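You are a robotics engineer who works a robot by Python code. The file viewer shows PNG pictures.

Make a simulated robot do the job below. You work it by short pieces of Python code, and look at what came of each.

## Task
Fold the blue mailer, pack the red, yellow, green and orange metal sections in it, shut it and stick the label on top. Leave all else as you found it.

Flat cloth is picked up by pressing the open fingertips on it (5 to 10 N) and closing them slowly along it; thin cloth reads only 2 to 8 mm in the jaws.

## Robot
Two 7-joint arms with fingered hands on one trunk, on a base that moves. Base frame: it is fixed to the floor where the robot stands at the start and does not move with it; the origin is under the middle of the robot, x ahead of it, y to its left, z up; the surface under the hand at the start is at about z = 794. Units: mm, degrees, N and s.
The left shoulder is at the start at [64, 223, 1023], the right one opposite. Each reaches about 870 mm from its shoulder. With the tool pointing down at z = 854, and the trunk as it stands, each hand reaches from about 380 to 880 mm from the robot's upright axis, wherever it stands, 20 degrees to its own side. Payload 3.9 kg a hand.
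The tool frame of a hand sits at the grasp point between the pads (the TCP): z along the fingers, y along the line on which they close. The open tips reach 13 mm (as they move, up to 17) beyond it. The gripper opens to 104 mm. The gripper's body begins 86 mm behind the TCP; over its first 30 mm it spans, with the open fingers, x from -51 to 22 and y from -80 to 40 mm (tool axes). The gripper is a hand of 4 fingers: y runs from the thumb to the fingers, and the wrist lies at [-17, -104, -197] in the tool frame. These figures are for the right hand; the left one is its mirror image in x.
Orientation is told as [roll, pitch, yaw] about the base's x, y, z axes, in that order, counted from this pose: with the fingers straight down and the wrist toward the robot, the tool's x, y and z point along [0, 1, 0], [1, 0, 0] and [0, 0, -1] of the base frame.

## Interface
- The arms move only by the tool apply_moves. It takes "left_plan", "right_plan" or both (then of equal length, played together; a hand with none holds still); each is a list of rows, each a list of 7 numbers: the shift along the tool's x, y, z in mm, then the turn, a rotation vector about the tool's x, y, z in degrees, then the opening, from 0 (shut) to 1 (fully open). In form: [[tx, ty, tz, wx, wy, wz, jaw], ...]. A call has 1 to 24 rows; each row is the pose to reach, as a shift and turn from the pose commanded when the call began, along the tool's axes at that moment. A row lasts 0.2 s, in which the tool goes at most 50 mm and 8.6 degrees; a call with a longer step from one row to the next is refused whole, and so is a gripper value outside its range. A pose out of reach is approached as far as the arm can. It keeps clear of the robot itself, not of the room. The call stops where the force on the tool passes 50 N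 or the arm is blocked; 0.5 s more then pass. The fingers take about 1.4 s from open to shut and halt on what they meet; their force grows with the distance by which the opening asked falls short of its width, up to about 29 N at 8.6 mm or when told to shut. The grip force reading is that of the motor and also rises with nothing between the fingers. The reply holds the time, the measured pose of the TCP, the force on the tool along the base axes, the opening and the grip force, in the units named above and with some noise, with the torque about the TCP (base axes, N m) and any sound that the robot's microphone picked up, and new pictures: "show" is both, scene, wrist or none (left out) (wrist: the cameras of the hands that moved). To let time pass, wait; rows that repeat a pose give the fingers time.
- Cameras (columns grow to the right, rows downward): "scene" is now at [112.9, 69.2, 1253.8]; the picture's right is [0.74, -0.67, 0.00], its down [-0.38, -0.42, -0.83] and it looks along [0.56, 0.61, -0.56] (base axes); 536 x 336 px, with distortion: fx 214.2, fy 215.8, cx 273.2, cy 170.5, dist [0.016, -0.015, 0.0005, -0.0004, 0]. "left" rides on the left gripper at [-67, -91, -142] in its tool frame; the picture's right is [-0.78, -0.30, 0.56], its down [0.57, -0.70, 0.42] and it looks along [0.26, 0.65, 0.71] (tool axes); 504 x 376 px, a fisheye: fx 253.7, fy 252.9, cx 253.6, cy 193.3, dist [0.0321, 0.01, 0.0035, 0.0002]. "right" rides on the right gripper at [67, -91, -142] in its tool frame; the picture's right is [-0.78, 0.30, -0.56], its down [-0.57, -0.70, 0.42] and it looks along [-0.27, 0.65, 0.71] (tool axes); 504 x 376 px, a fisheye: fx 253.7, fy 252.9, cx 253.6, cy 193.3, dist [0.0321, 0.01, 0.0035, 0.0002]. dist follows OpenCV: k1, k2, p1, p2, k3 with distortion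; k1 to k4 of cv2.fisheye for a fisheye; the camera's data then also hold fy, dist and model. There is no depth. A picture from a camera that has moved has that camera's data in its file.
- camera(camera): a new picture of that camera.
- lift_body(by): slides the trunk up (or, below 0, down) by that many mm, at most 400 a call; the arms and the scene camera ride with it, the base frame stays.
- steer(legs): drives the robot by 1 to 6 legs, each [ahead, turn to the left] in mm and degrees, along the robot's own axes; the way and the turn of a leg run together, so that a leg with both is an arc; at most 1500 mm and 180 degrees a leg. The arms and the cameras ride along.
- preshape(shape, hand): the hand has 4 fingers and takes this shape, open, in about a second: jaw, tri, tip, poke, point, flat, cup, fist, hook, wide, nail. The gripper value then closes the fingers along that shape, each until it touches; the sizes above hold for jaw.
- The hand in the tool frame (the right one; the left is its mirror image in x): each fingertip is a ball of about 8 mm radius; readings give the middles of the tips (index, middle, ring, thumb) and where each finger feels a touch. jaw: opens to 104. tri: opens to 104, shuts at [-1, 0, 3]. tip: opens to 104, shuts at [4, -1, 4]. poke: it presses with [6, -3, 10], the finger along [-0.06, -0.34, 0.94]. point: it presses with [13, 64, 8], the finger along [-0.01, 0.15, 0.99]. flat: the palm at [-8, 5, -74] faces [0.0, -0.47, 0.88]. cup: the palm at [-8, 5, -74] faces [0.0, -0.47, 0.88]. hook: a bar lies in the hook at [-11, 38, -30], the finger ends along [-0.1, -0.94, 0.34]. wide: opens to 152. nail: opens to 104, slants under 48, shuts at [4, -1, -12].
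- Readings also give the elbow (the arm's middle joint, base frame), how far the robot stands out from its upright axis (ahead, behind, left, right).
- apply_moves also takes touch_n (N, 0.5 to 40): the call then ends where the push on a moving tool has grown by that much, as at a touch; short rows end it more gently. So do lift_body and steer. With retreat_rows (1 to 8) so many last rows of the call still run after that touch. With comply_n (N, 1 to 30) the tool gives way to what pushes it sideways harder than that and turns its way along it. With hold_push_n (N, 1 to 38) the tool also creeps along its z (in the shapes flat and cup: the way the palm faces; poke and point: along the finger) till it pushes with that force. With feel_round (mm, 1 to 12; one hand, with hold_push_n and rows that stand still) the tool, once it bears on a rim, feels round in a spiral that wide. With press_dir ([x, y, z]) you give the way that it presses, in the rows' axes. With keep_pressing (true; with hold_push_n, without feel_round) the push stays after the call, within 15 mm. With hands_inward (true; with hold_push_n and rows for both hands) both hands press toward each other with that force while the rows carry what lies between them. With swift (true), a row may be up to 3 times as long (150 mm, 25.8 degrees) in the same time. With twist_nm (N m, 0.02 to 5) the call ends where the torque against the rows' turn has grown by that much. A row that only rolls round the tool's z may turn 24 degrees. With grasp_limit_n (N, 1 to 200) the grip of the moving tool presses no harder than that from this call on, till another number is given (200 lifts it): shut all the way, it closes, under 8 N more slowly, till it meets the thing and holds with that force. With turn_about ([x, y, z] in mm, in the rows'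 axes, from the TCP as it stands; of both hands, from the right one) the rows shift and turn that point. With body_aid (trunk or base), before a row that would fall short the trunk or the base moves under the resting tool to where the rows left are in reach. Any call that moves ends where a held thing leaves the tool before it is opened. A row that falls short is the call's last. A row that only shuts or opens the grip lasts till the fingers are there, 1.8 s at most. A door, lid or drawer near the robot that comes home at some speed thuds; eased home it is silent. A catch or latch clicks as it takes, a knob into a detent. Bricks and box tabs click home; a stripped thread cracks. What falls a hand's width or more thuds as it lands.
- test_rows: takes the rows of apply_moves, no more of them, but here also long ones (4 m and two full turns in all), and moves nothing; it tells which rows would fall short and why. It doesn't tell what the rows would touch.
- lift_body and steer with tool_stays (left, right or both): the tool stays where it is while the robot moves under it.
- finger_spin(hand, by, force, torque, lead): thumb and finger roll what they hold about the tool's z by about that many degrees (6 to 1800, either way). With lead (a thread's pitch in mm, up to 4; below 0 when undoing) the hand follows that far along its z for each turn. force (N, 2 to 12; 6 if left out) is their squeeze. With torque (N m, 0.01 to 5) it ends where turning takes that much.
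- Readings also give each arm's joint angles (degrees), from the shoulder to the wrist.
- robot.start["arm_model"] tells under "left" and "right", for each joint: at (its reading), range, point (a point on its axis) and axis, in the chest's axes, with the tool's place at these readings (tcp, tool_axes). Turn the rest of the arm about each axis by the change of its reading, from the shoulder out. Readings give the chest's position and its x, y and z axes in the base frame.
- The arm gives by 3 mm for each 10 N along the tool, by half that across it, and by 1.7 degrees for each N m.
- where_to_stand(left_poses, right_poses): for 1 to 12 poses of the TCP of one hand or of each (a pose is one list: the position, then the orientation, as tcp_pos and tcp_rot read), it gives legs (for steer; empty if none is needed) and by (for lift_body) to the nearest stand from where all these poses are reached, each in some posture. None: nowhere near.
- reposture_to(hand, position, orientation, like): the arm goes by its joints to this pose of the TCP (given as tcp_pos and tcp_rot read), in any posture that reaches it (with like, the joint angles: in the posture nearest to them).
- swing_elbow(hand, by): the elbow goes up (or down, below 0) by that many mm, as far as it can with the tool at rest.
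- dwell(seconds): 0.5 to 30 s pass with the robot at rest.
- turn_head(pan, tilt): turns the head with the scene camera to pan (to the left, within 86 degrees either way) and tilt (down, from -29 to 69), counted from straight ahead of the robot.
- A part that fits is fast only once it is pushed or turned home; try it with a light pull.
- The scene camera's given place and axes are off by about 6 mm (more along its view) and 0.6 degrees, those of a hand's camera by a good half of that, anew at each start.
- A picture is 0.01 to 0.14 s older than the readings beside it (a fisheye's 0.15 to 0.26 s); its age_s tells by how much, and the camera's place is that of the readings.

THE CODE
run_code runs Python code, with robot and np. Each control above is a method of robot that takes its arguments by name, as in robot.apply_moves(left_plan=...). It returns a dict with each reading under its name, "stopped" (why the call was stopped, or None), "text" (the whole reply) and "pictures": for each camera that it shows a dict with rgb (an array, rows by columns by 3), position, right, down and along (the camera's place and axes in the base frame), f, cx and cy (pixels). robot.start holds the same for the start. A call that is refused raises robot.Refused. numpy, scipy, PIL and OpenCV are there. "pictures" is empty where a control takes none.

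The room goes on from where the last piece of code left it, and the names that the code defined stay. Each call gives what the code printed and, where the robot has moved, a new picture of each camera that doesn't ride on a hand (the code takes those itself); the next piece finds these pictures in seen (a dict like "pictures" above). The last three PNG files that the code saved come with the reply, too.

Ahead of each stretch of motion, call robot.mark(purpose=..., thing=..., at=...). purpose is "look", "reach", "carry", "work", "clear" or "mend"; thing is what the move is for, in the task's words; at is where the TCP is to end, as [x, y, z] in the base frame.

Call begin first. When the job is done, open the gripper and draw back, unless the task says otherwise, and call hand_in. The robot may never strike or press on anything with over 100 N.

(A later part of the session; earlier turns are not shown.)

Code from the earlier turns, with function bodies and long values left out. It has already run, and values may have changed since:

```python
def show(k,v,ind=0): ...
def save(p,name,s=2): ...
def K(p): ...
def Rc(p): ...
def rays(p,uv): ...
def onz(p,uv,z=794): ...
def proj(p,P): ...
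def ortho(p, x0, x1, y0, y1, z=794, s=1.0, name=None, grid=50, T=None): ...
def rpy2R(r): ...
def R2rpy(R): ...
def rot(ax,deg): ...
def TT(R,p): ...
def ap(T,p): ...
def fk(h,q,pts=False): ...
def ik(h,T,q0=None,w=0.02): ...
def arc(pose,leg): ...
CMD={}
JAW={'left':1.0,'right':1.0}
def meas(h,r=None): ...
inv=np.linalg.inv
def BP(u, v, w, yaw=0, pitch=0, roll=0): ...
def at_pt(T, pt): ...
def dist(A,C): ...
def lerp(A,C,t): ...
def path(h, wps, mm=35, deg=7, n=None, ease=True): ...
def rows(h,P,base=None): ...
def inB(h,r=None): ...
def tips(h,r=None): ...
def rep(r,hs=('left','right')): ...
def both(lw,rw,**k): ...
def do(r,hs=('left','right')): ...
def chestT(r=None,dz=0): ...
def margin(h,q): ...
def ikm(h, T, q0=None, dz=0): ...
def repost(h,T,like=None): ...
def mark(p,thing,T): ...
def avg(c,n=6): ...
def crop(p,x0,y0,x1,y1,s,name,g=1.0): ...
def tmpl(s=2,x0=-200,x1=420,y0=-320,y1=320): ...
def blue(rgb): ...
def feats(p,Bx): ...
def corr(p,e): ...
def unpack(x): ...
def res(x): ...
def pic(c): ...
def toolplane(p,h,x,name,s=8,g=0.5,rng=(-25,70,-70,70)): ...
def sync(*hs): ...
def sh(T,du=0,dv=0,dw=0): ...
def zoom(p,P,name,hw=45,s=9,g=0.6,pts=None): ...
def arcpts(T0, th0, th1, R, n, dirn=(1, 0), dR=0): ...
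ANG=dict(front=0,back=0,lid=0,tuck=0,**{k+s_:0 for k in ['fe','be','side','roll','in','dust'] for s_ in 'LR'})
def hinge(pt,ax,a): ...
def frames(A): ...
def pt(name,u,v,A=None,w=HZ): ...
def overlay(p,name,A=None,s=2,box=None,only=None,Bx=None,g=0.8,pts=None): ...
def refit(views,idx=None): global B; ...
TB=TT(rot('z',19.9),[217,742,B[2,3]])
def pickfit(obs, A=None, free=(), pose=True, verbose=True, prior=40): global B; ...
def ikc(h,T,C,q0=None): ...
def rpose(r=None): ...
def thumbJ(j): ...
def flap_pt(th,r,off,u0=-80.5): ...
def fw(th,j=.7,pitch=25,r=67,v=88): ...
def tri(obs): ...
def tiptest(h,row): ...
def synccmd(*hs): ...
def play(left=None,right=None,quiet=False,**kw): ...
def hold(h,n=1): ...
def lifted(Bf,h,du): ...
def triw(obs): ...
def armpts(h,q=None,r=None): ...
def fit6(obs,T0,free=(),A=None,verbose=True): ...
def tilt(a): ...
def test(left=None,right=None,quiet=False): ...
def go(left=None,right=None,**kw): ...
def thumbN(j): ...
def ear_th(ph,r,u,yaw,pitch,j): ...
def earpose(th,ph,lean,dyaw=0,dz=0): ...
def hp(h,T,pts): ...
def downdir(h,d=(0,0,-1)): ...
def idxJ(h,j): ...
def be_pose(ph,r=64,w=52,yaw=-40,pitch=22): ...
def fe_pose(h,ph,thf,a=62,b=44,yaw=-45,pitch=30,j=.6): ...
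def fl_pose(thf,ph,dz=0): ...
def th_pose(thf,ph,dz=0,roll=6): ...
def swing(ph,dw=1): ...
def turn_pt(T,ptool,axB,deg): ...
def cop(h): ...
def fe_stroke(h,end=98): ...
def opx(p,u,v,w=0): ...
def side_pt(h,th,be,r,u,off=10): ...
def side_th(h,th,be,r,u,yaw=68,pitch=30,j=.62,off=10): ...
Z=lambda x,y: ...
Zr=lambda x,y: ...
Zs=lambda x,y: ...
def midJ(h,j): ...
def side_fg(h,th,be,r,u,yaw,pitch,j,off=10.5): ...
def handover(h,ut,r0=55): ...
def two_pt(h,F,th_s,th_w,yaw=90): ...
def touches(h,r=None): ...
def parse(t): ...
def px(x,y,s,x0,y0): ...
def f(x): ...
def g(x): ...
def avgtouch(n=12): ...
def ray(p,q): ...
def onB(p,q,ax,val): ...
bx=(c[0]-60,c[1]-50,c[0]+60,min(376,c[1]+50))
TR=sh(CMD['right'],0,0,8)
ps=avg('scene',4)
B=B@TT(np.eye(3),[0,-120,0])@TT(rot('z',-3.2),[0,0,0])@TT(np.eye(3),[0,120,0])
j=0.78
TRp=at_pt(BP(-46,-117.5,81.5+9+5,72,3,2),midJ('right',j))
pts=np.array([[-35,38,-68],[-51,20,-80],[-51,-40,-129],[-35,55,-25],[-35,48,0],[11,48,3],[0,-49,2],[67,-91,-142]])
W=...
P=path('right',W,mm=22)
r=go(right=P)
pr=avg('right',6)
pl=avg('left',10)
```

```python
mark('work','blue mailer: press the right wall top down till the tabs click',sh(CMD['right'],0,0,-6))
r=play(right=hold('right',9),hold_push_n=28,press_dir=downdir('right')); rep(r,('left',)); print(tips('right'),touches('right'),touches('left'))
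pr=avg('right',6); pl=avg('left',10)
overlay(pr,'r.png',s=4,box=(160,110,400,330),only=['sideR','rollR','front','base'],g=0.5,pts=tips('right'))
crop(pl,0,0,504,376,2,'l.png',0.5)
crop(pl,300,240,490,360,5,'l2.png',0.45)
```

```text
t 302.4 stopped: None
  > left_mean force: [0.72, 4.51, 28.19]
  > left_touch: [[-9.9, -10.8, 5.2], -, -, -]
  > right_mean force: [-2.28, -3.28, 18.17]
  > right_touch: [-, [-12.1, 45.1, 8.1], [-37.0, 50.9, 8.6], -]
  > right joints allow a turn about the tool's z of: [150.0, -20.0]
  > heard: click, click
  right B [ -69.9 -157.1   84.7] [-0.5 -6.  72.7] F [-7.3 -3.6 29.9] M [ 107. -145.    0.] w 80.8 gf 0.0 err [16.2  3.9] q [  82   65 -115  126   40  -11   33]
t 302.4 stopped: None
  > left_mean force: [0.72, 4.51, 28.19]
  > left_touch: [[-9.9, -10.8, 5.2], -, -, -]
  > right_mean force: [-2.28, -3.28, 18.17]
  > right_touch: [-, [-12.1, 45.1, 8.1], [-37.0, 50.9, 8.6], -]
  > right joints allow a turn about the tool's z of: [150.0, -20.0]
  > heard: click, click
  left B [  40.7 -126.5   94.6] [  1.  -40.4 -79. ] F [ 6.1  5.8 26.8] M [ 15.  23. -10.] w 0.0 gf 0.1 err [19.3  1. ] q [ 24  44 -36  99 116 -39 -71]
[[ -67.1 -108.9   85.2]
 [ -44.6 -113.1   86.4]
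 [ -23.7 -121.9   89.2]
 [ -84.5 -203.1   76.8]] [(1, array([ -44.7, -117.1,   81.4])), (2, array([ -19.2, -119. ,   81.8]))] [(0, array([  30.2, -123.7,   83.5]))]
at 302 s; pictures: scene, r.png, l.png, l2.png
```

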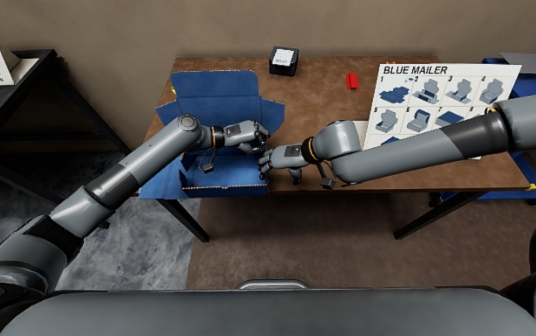

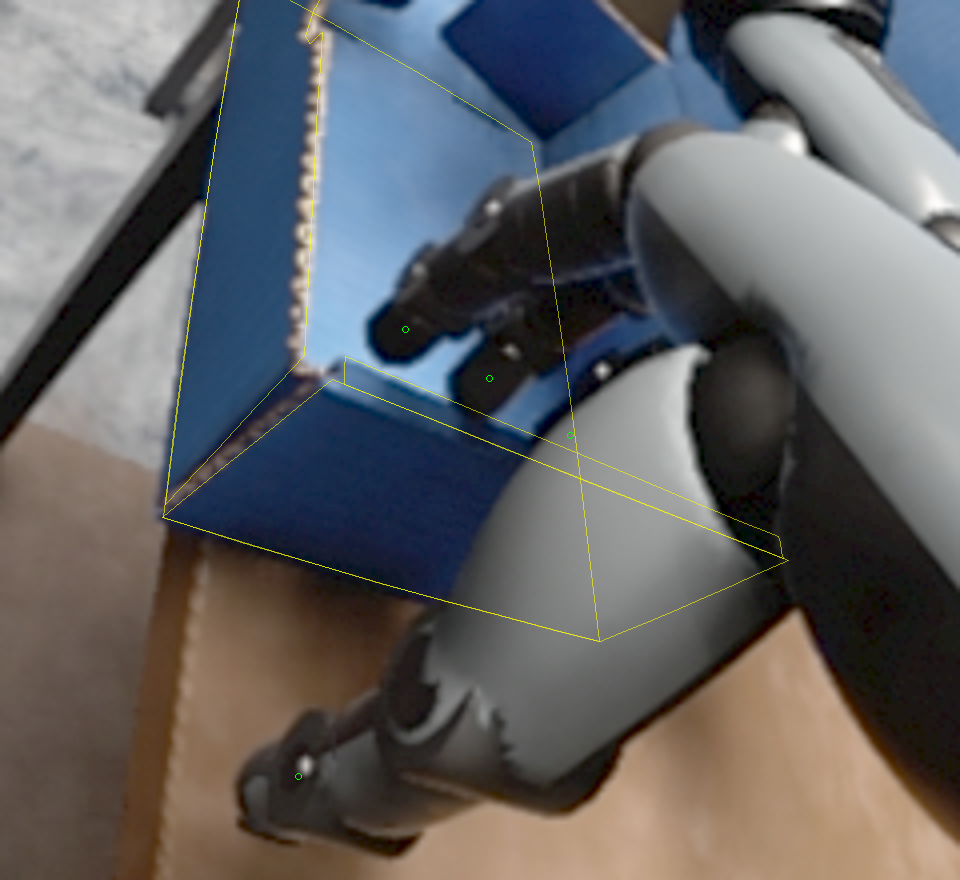

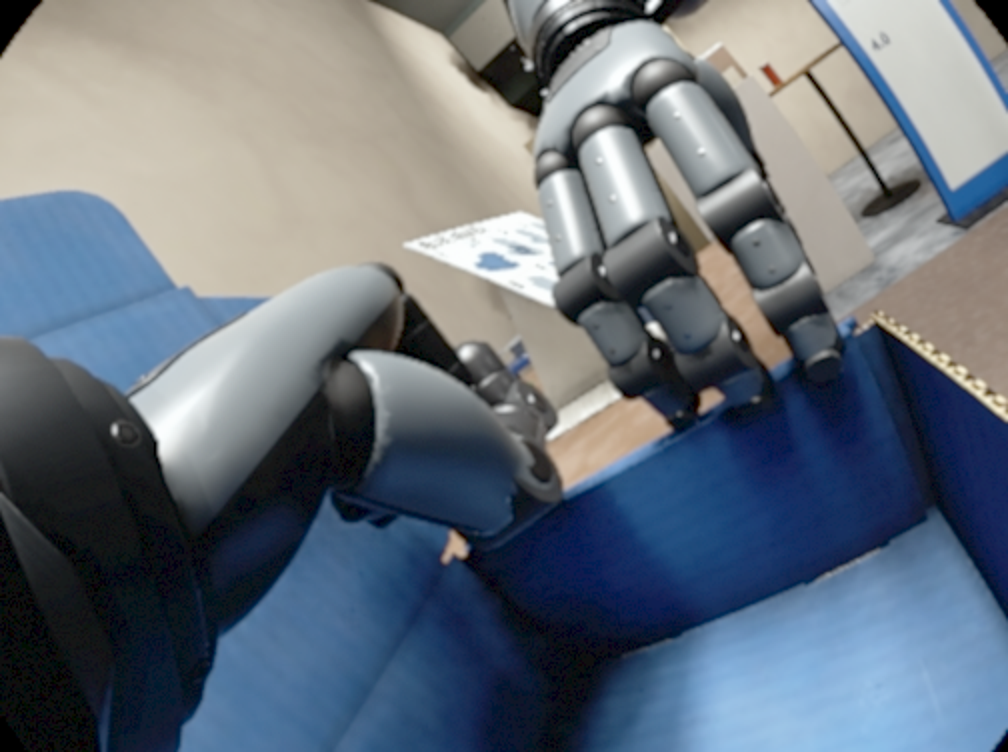

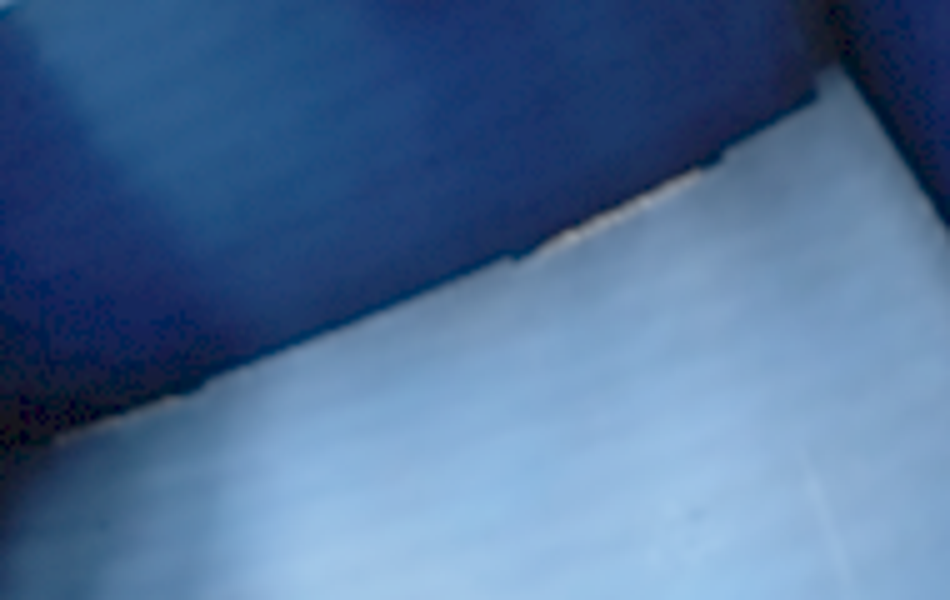

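```python
Ml=meas('left'); Mr=meas('right')
TLa=at_pt(BP(-92,300,62,-68,30),thumbJ(.62))
def two_pt2(h,F,Th):
    # thumb and middle finger at given points in the v-w plane (right hand yaw 90 / left -90)
    g=1 if h=='right' else -1
    dv=g*(F[1]-Th[1]); dw=F[2]-Th[2]; d=np.hypot(dv,dw); j=min(1,(d-16.5)/103.5); p=np.degrees(np.arctan2(dw,dv))
    return (at_pt(BP(*Th,90*g,p),thumbJ(j)),j)
TRh,jh=two_pt2('right',(0,172,42),(-10,58,12.5)); print(jh,np.round(R2rpy((inv(B)@TRh)[:3,:3]),1),(inv(B)@TRh)[:3,3])
TRa=sh(TRh,0,-25,80)
lw=[sh(Ml,0,2,10),sh(Ml,-4,25,32),BP(-5,60,140,-75,35),BP(-55,200,125,-70,31),TLa]
rw=[sh(Mr,0,0,8),sh(Mr,0,4,22),sh(lerp(Mr,TRa,0.45),0,0,22),(TRa,jh)]
PL=path('left',lw,mm=32); PR=path('right',rw,mm=30); print(len(PL),len(PR))
PR=path('right',rw[:1],n=3,ease=False); 
c0=CMD['right']; CMD['right']=rw[0]; PR+=path('right',rw[1:],n=len(PL)-2); CMD['right']=c0
PL=PL+[PL[-1]]*(len(PR)-len(PL))
for (a,_),(b,jb) in zip(PL,PR): print(np.round((inv(B)@a)[:3,3]),np.round(ap(inv(B)@b,midJ('right',jb))))
print(test(left=PL,right=PR))
W=[(TRh,jh)]+[two_pt2('right',(0,s_,42),(-10,58,12.5)) for s_ in (150,135,122)]
print(test(right=path('right',[TRa]+W)))
```

```text
0.9783095879698721 [  0.  -14.5  90. ] [-10.  115.3  28.2]
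17 11
[  41. -126.   91.] [ -46. -116.   76.]
[  39. -114.  115.] [ -45. -115.   85.]
[ 34. -90. 128.] [ -45. -114.   94.]
[ 27. -63. 130.] [ -45. -111.  104.]
[ 20. -35. 132.] [-42. -96. 110.]
[ 12.  -7. 134.] [-39. -77. 112.]
[  5.  20. 137.] [-35. -58. 114.]
[ -2.  48. 139.] [-32. -40. 117.]
[-10.  75. 138.] [-28. -21. 119.]
[-20. 102. 136.] [-25.  -2. 121.]
[-30. 129. 133.] [-21.  18. 121.]
[-39. 156. 130.] [-17.  38. 121.]
[-49. 183. 127.] [-14.  57. 120.]
[-58. 208. 120.] [-11.  77. 120.]
[-66. 232. 106.] [ -7.  97. 120.]
[-75. 256.  92.] [ -4. 117. 119.]
[-79. 269.  85.] [ -1. 137. 119.]
[-79. 269.  85.] [  1. 148. 119.]
test 18 ['every row is in reach']
True
test 15 ['right hand would fall short: row 5, 6, 7, 8, 9, 10, 11, 12, 13, 14, 15 (row 5: the arm would meet the other arm; short by 13.0 mm and 1.0 degrees; the last pose is in reach with the trunk moved by -300.0 mm; with body_aid the robot looks for a place from which the rows are in reach)']
False
at 302 s; pictures: scene
```

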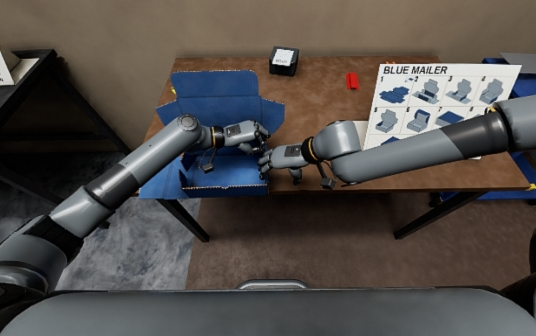

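```python
mark('reach','blue mailer: left ears and left side wall',TLa)
r=go(left=PL,right=PR)
r=do(robot.preshape(shape='jaw',hand='left'),('left',)); JAW['left']=1.0; synccmd('left')
print(r['left_fingertips'])
ps=avg('scene',5); pr=avg('right',5); pl=avg('left',5)
ANG.update(front=86.5,back=86.5,lid=-1,feL=75,beL=58)
overlay(ps,'s.png',s=5,box=(120,60,310,215))
overlay(pr,'r.png',s=2,g=0.6); overlay(pl,'l.png',s=2,g=0.6)
```

```text
t 307.2 stopped: None
  > left joints allow a turn about the tool's z of: [120.0, -70.0]
  > right joints allow a turn about the tool's z of: [130.0, -60.0]
  left B [-78.6 268.1  84.7] [  0.  -30.2 -68. ] F [-0.5  0.2 -0.4] M [-1.  0.  3.] w 0.0 gf 0.0 err [0.9 0.2] q [-25  70  11  95 141 -69 -94]
  right B [-10.2  91.  107.7] [  0.2 -14.8  90.1] F [ 0.2 -0.3 -0.4] M [ 0. -4.  0.] w 98.2 gf 0.2 err [0.9 0.4] q [ 104   15 -124   87   60   17   42]
t 308.1 stopped: None
  left B [-78.6 268.2  84.6] [  0.  -30.2 -68. ] F [-0.7 -0.3 -0.2] M [3. 1. 1.] w 93.9 gf 0.0 err [0.9 0.2] q [-25  70  11  95 141 -69 -94]
[[-12.1, 54.9, 4.3], [11.3, 54.8, 3.8], [34.8, 52.9, 1.9], [-5.5, -52.4, 4.1]]
at 308 s; pictures: scene, s.png, r.png, l.png
```

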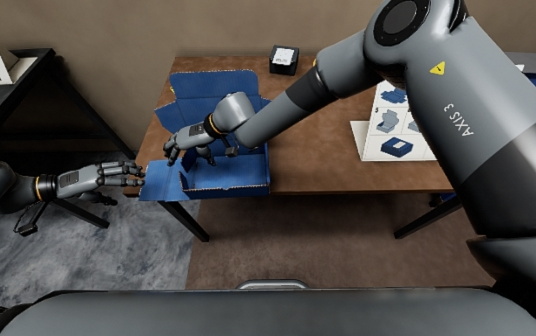

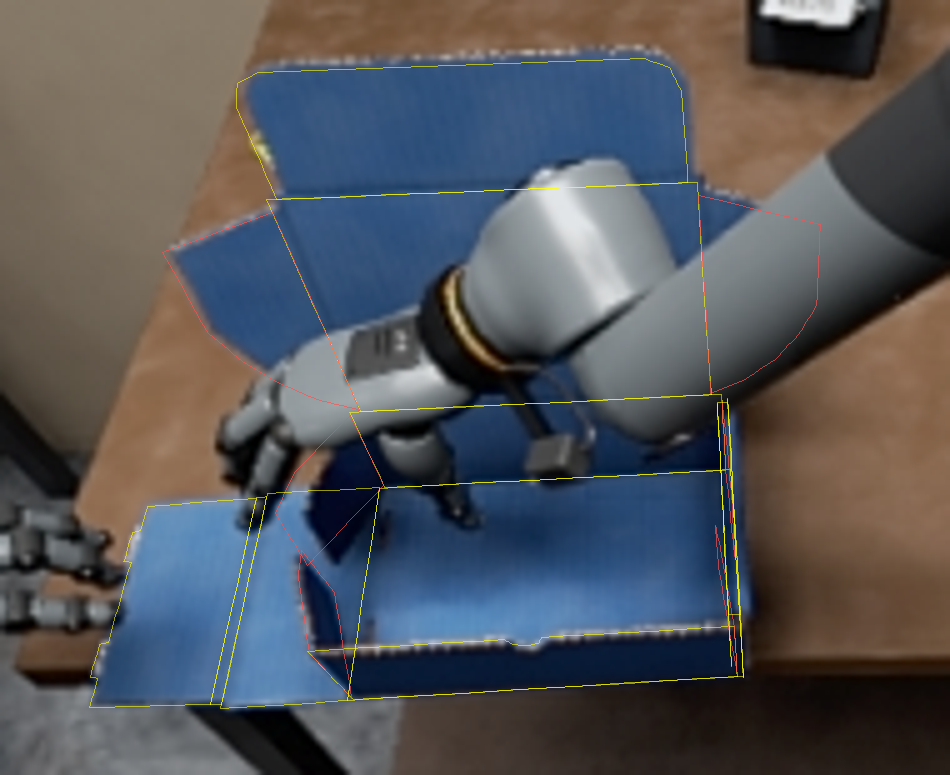

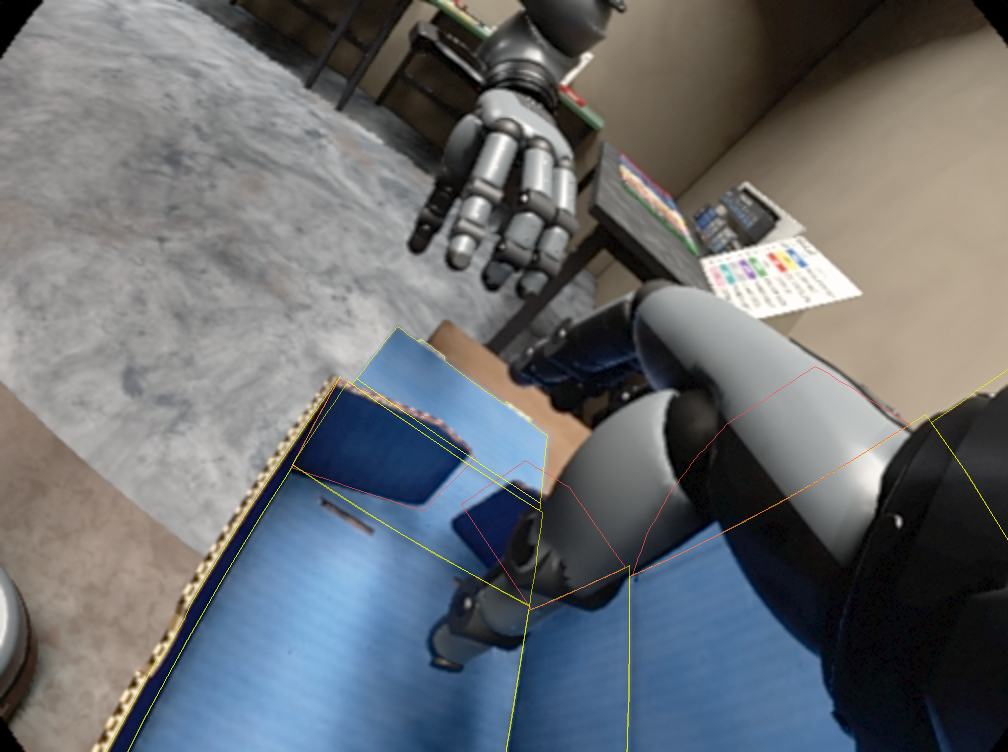

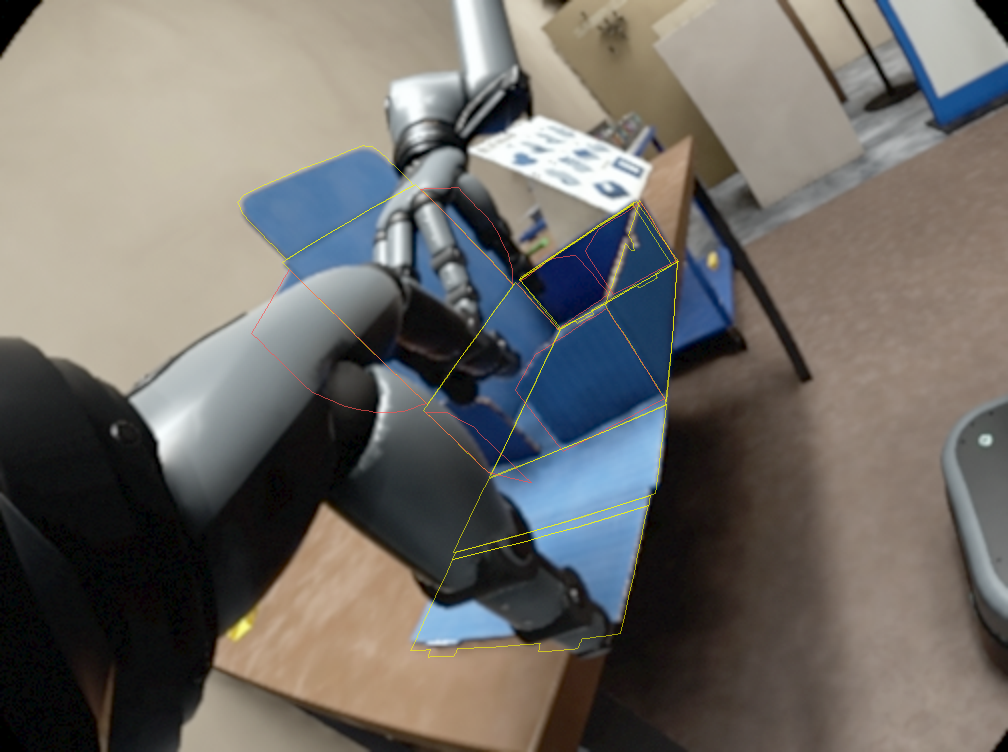

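```python
obs=[(pr,2,(453,524),'beL',83.5,197),(pr,2,(515,482),'beL',140,197),(pr,2,(425,505),'feL',-83.5,197),(pr,2,(472,452),'feL',-140,197),(pr,2,(398,328),'inL',-75,282),(pr,2,(547,433),'inL',75,282),(pr,2,(335,378),'front',-157,120),
(pl,2,(416,641),'inL',75,282),(pl,2,(619,628),'inL',-75,282),(pl,2,(540,455),'beL',83.5,197),(pl,2,(565,443),'feL',-83.5,197),(pl,2,(678,262),'base',-80.5,-123.75),(pl,2,(665,402),'base',-80.5,123.75)]
pickfit(obs,free=('beL','feL','front'))
overlay(ps,'s.png',s=10,box=(245,125,290,205),only=['sideR','rollR','front','back'],g=0.6)
overlay(pl,'l.png',s=8,box=(240,90,350,180),only=['sideR','rollR','inR'],g=0.5)
overlay(pr,'r.png',s=4,box=(120,140,340,340),g=0.6)
```

```text
pickfit [ 1.2 -4.4 -0.1] {'beL': np.float64(70.1), 'feL': np.float64(71.7), 'front': np.float64(84.1)} [-3.1 -0.8 -1.4 -1.5 -0.1  1.5  1.1 -0.3 -0.7  1.   0.3  3.2 -1.4  0.6 -2.1  1.5 -0.3 -1.4  2.   2.7 -2.2  2.5 -0.8 -0.8 -0.6 -0.3]
at 308 s; pictures: s.png, l.png, r.png
```

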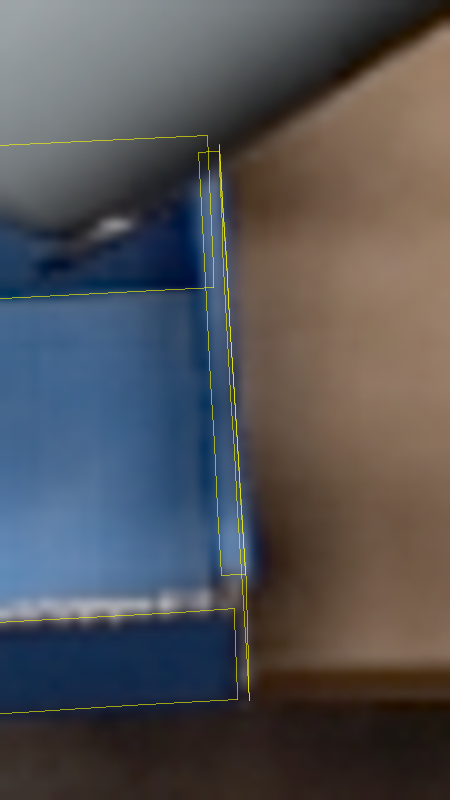

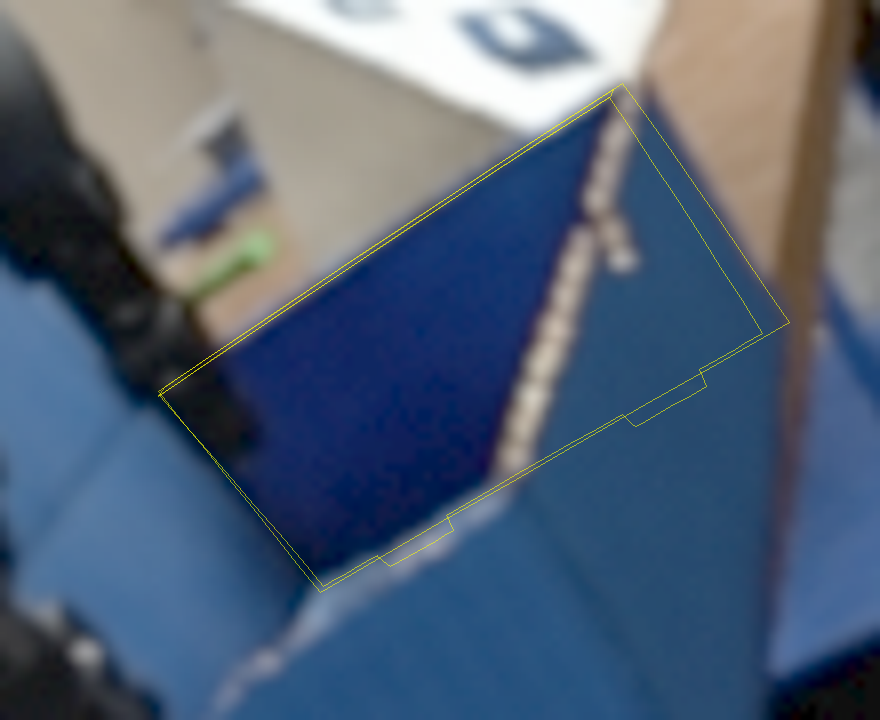

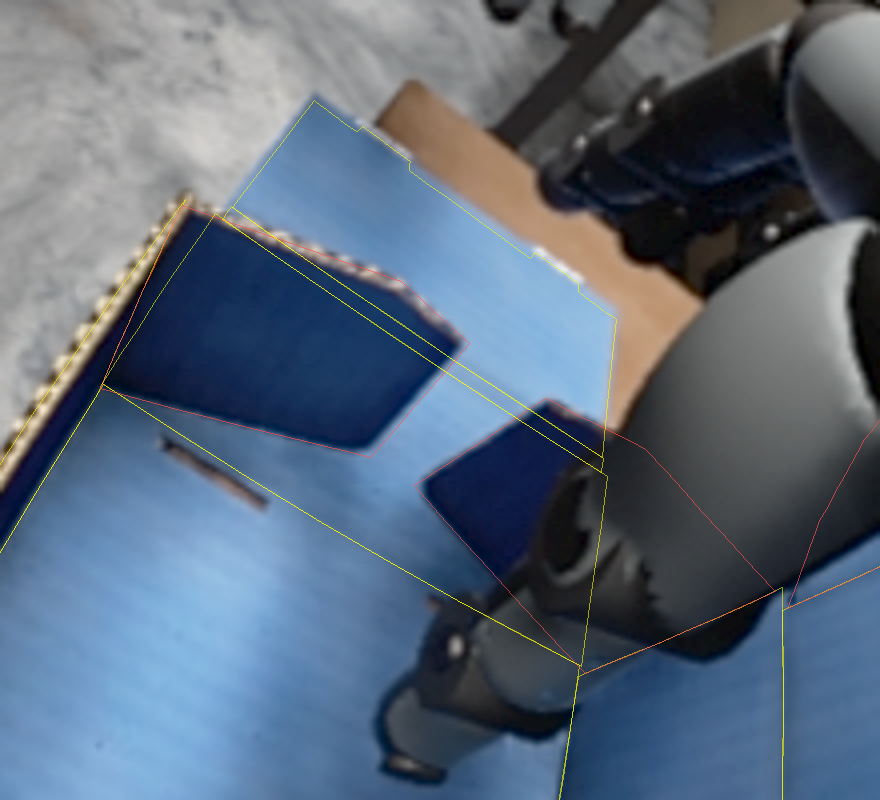

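```python
TH=np.array([-11,52,13.5])
def hk(s_,w=42,th=TH): return two_pt2('right',(0,s_,w),th)
T0,j0=hk(163)
j=.62
lw=[(at_pt(BP(-84,303,20,-68,30),thumbJ(j)),j),at_pt(BP(-82,302,0,-68,30),thumbJ(j)),at_pt(BP(-78,296,-17,-68,30),thumbJ(j))]
rw=[(sh(T0,0,0,55),j0),sh(T0,0,0,4)]
mark('reach','blue mailer: left ears and left side wall',T0)
r=go(**both(lw,rw,mm=22)); print(tips('right'),touches('right'),tips('left'),touches('left'))
mark('work','blue mailer: left ears',hk(124)[0])
r=play(right=hold('right',3),hold_push_n=12,press_dir=downdir('right')); print(tips('right'),touches('right'))
pr=avg('right',3); overlay(pr,'r.png',s=2,g=0.6)
pl=avg('left',3); overlay(pl,'l.png',s=2,g=0.6)
```

```text
t 310.0 stopped: None
  > right_touch: [[13.0, 34.0, -34.8], -, -, -]
  > left joints allow a turn about the tool's z of: [110.0, -80.0]
  > right joints allow a turn about the tool's z of: [100.0, -40.0]
  left B [-66.3 264.6   4.6] [  0.2 -29.8 -68.1] F [ 0.1 -0.2  0.4] M [-3.  2. -1.] w 61.0 gf 0.1 err [1.6 0.3] q [-13  62  -1  84 134 -69 -99]
  right B [-11.1 108.1  32.5] [  0.2 -14.7  90.1] F [-0.1 -0.5  0. ] M [1. 2. 1.] w 97.3 gf 0.0 err [0.5 0.4] q [  94    7 -126   74   59   18   39]
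[[-23.2 163.   44. ]
 [ -0.3 164.6  43.2]
 [ 24.  164.   46. ]
 [-10.7  52.5  16.4]] [(0, array([-24. , 132.1,  74.8]))] [[-62.9 228.7  20.5]
 [-43.1 235.6  20.7]
 [-22.1 243.1  23.8]
 [-79.1 294.2 -17.4]] []
t 310.9 stopped: None
  > left_mean force: [-0.03, 0.21, 0.33]
  > right_mean force: [0.15, 0.79, 5.71]
  > right_touch: [[13.6, 32.4, -40.0], -, -, [2.2, -65.8, 6.7]]
  > right joints allow a turn about the tool's z of: [90.0, -40.0]
  right B [-11.1 108.   27.4] [  0.2 -14.2  90. ] F [-0.6  1.4 12.2] M [-69.   0.  -3.] w 97.4 gf 0.0 err [6.5 0.3] q [  93    6 -127   73   59   18   40]
[[-23.2 163.   38.5]
 [ -0.3 164.6  37.6]
 [ 24.  163.9  40.4]
 [-10.4  50.8  11.8]] [(0, array([-24.6, 129.5,  74.1])), (3, array([-13.3,  45.8,   4.7]))]
at 311 s; pictures: scene, r.png, l.png
```

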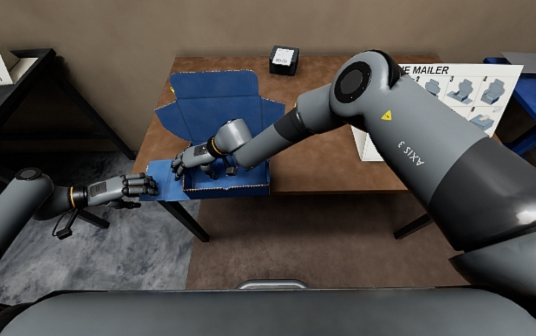

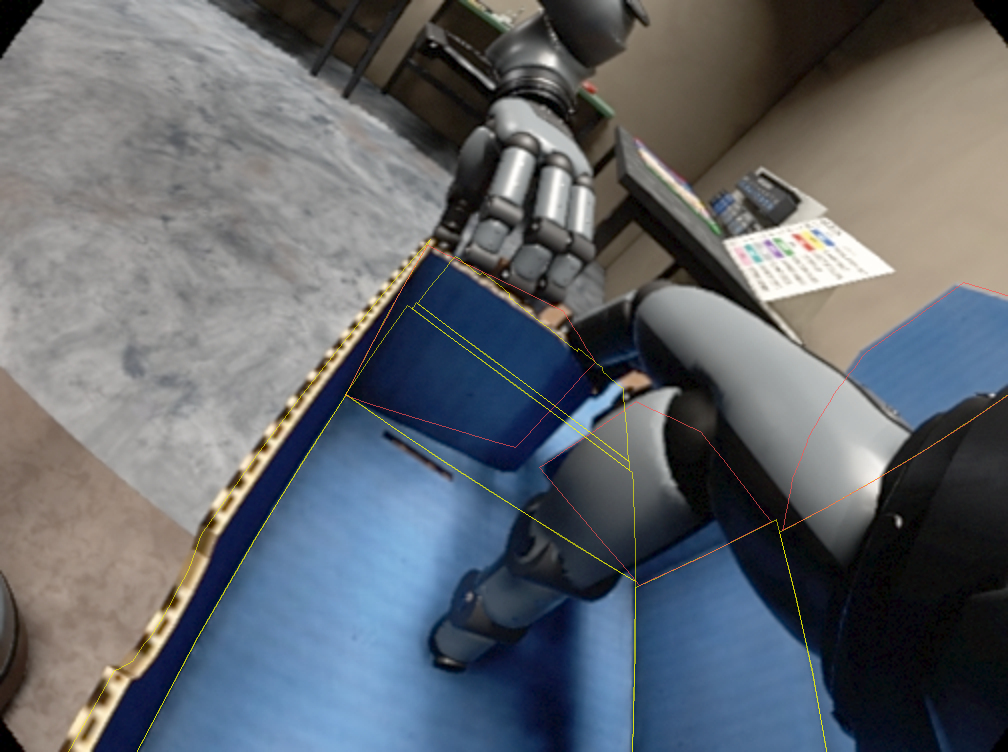

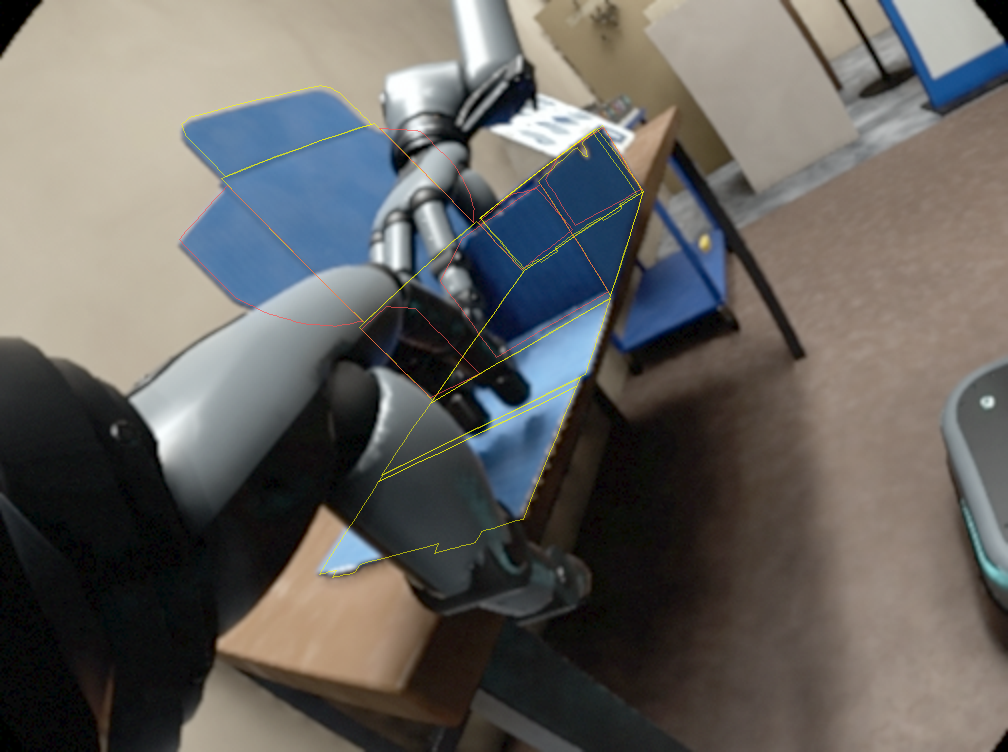

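```python
thc=ap(inv(B)@CMD['right'],thumbJ(JAW['right'])); print(thc); dz=thc[2]-13.5
TH2=np.array([-11,thc[1],thc[2]])
W=[hk(s_,w+dz+1,TH2) for s_,w in [(152,44),(140,46),(126,48)]]
P=path('right',W,n=6,ease=False)
r=go(right=P+[P[-1]],hold_push_n=12,press_dir=downdir('right'),keep_pressing=True); print(tips('right'),touches('right'))
pr=avg('right',3); pl=avg('left',3); ps=avg('scene',3)
ANG.update(feL=95,beL=95)
overlay(pr,'r.png',s=2,g=0.6); overlay(pl,'l.png',s=5,box=(180,80,340,240),g=0.5); overlay(ps,'s.png',s=8,box=(140,120,240,215))
```

```text
[-11.   52.2   5.5]
t 312.8 stopped: None
  > right_still pressing with: 12
  > right_touch: [-, -, -, [4.4, -36.9, 12.4]]
  > right joints allow a turn about the tool's z of: [70.0, -50.0]
  right B [-12.2  92.1  31.8] [  0.1 -26.   90.2] F [ 0.3  4.7 13.5] M [-25.  -1.   0.] w 62.2 gf 0.0 err [7.4 0.4] q [  82   15 -118   77   57   22   27]
[[-23.6 130.1  46.6]
 [ -1.4 129.6  45.3]
 [ 20.2 128.5  49.2]
 [-11.6  63.6  15.4]] [(3, array([-16.5,  64.3,   4.5]))]
at 313 s; pictures: scene, r.png, l.png, s.png
```

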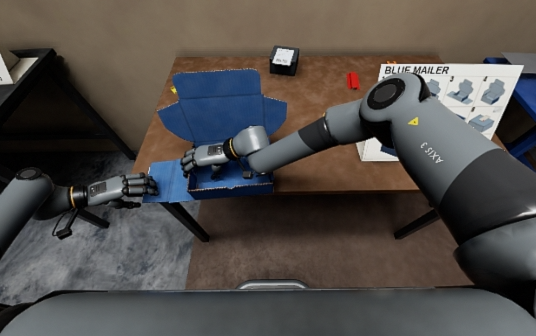

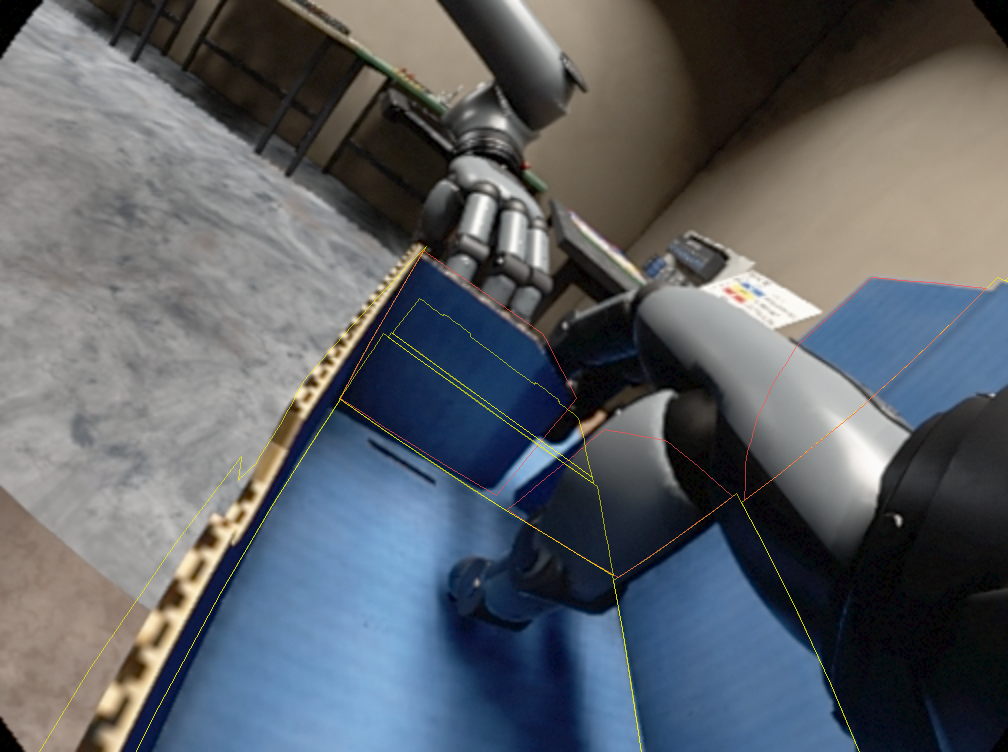

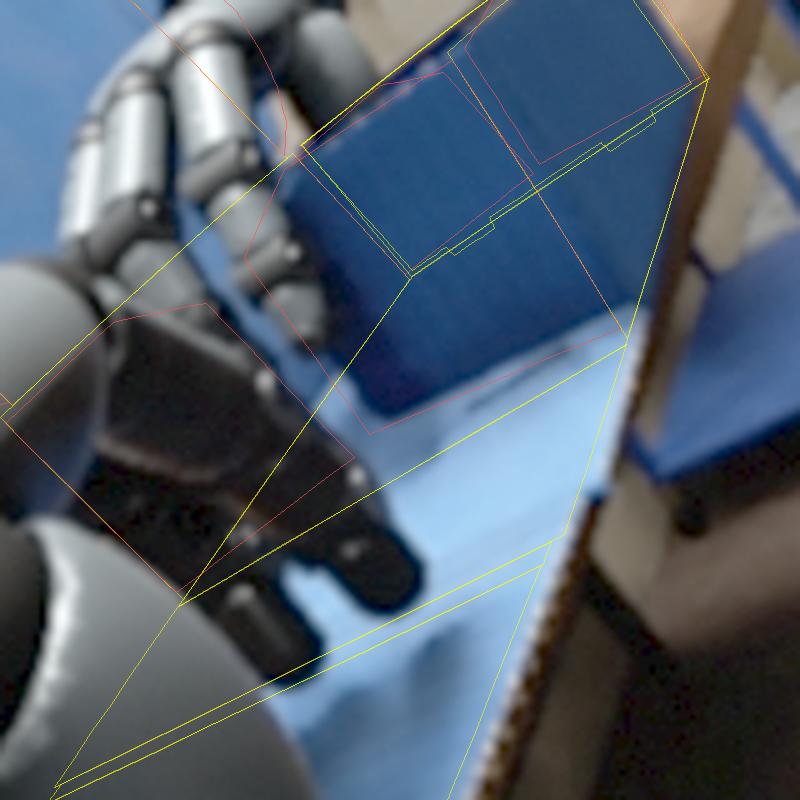

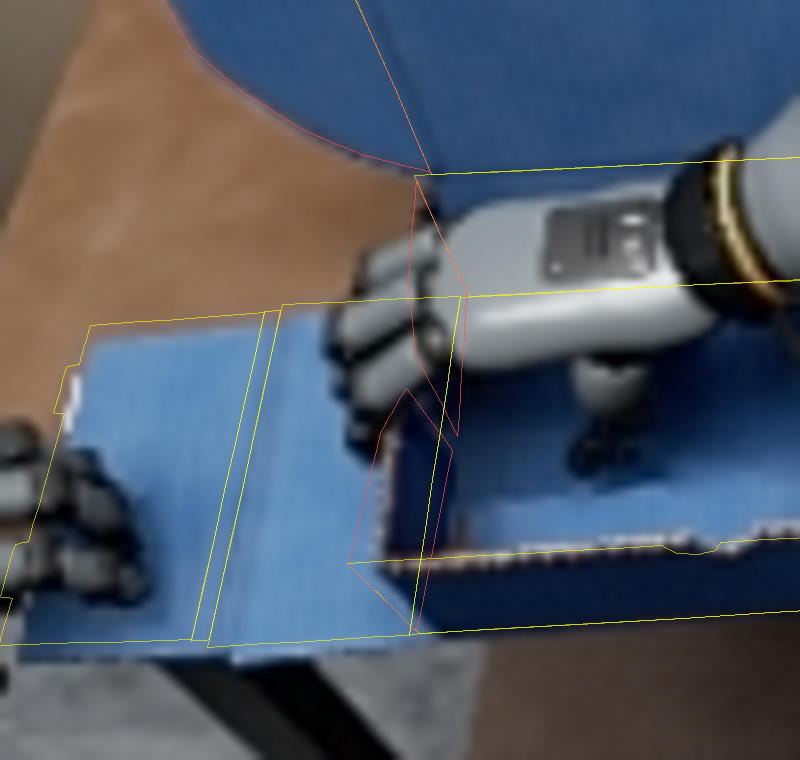

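```python
crop(pr,150,100,340,290,5,'r.png',0.5)
crop(pl,180,50,340,290,4,'l.png',0.5)
crop(ps,135,65,300,215,6,'s.png',0.7)
```

```text
at 313 s; pictures: r.png, l.png, s.png
```

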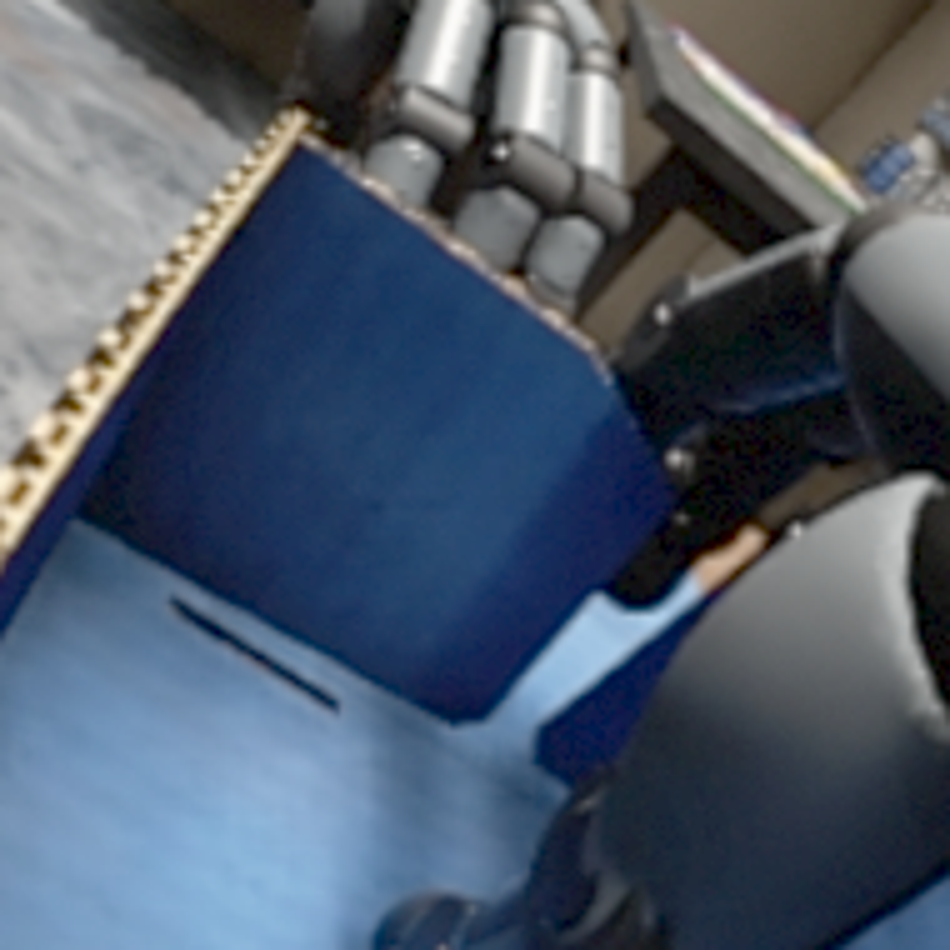

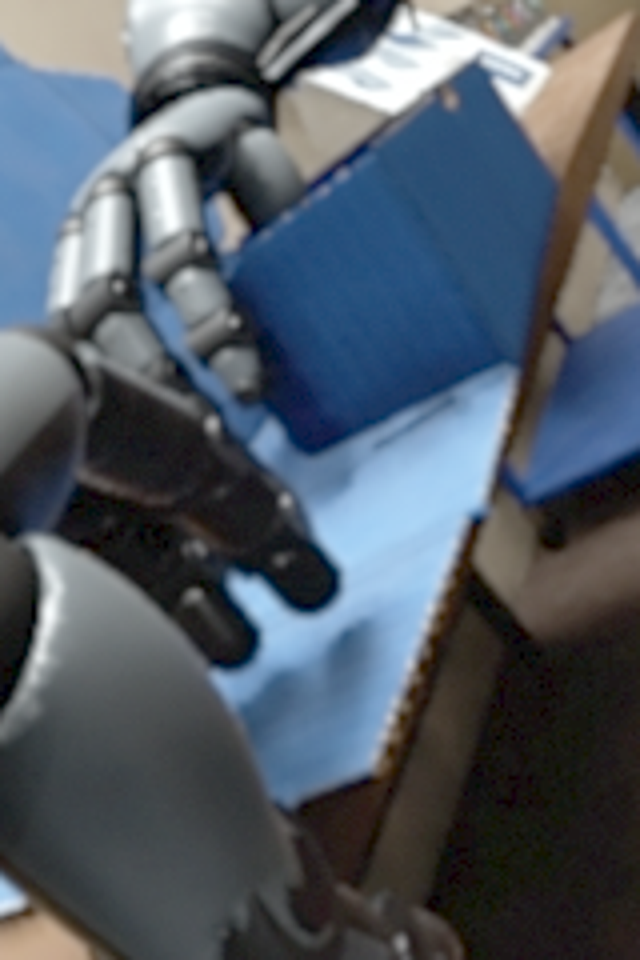

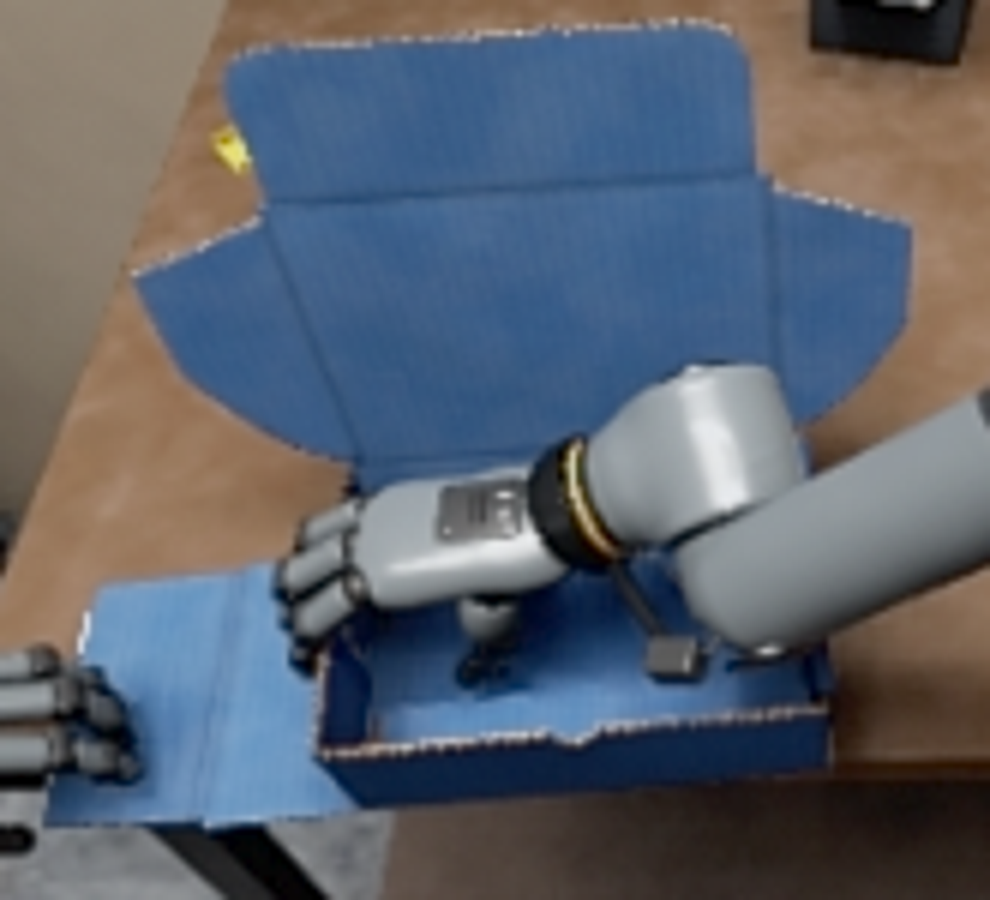

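```python
def O_(p,s,x0,y0,L): return [(p,1,(x0+x/s,y0+y/s),n,u,v) for x,y,n,u,v in L]
obs=O_(pr,5,150,100,[(465,725,'feL',-83.5,197),(680,490,'feL',-140,197),(303,112,'front',-157,120),(533,755,'beL',83.5,197),(255,655,'base',-42.5,117)])+\
 O_(pl,4,180,50,[(308,455,'feL',-83.5,197),(375,775,'inL',-75,282),(482,515,'sideL',-81,201),(417,421,'base',-42.5,117),(480,60,'front',-157,-120)])+\
 O_(ps,6,135,65,[(45,824,'inL',-75,282),(97,587,'inL',75,282),(205,828,'sideL',-81,201),(322,752,'front',-157,120),(830,712,'front',-157,-120),(830,772,'base',-80.5,-123.75),(133,275,'dustL',286,180),(912,225,'dustR',286,-180)])
pickfit(obs,free=('beL','feL','front','back'))
print(tips('right'),tips('left')); print('table edge in B',[np.round(ap(inv(B)@TB,np.array([-10,-a,0])),0) for a in (60,200,330,460)])
overlay(pl,'l.png',s=2,g=0.6)
```

```text
pickfit [ 0.1 -7.7  1.6] {'beL': np.float64(90.6), 'feL': np.float64(89.0), 'front': np.float64(85.2), 'back': np.float64(83.4)} [ 0.9  1.4 -1.1  0.6 -2.5  1.3 -3.2  0.  -1.8  1.8 -1.3  2.6  0.4  0.8 -1.1 -0.9 -0.5  1.  -0.4 -1.9 -0.5 -0.   0.7 -0.8 -0.7 -1.1 -2.2 -0.1 -1.8 -0.3 -0.7
 -0.7 -0.3 -2.8 -0.7 -2.2]
[[-19.8 138.4  46.6]
 [  2.4 137.3  45.3]
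 [ 24.  135.5  49.2]
 [ -9.7  71.6  15.4]] [[-56.6 236.1  22.2]
 [-36.5 243.7  21.8]
 [-16.5 251.4  24.7]
 [-71.8 305.6 -17.7]]
table edge in B [array([-44., 288.,   0.]), array([-54., 149.,   0.]), array([-63.,  19.,   0.]), array([ -72., -111.,    0.])]
at 313 s; pictures: l.png
```

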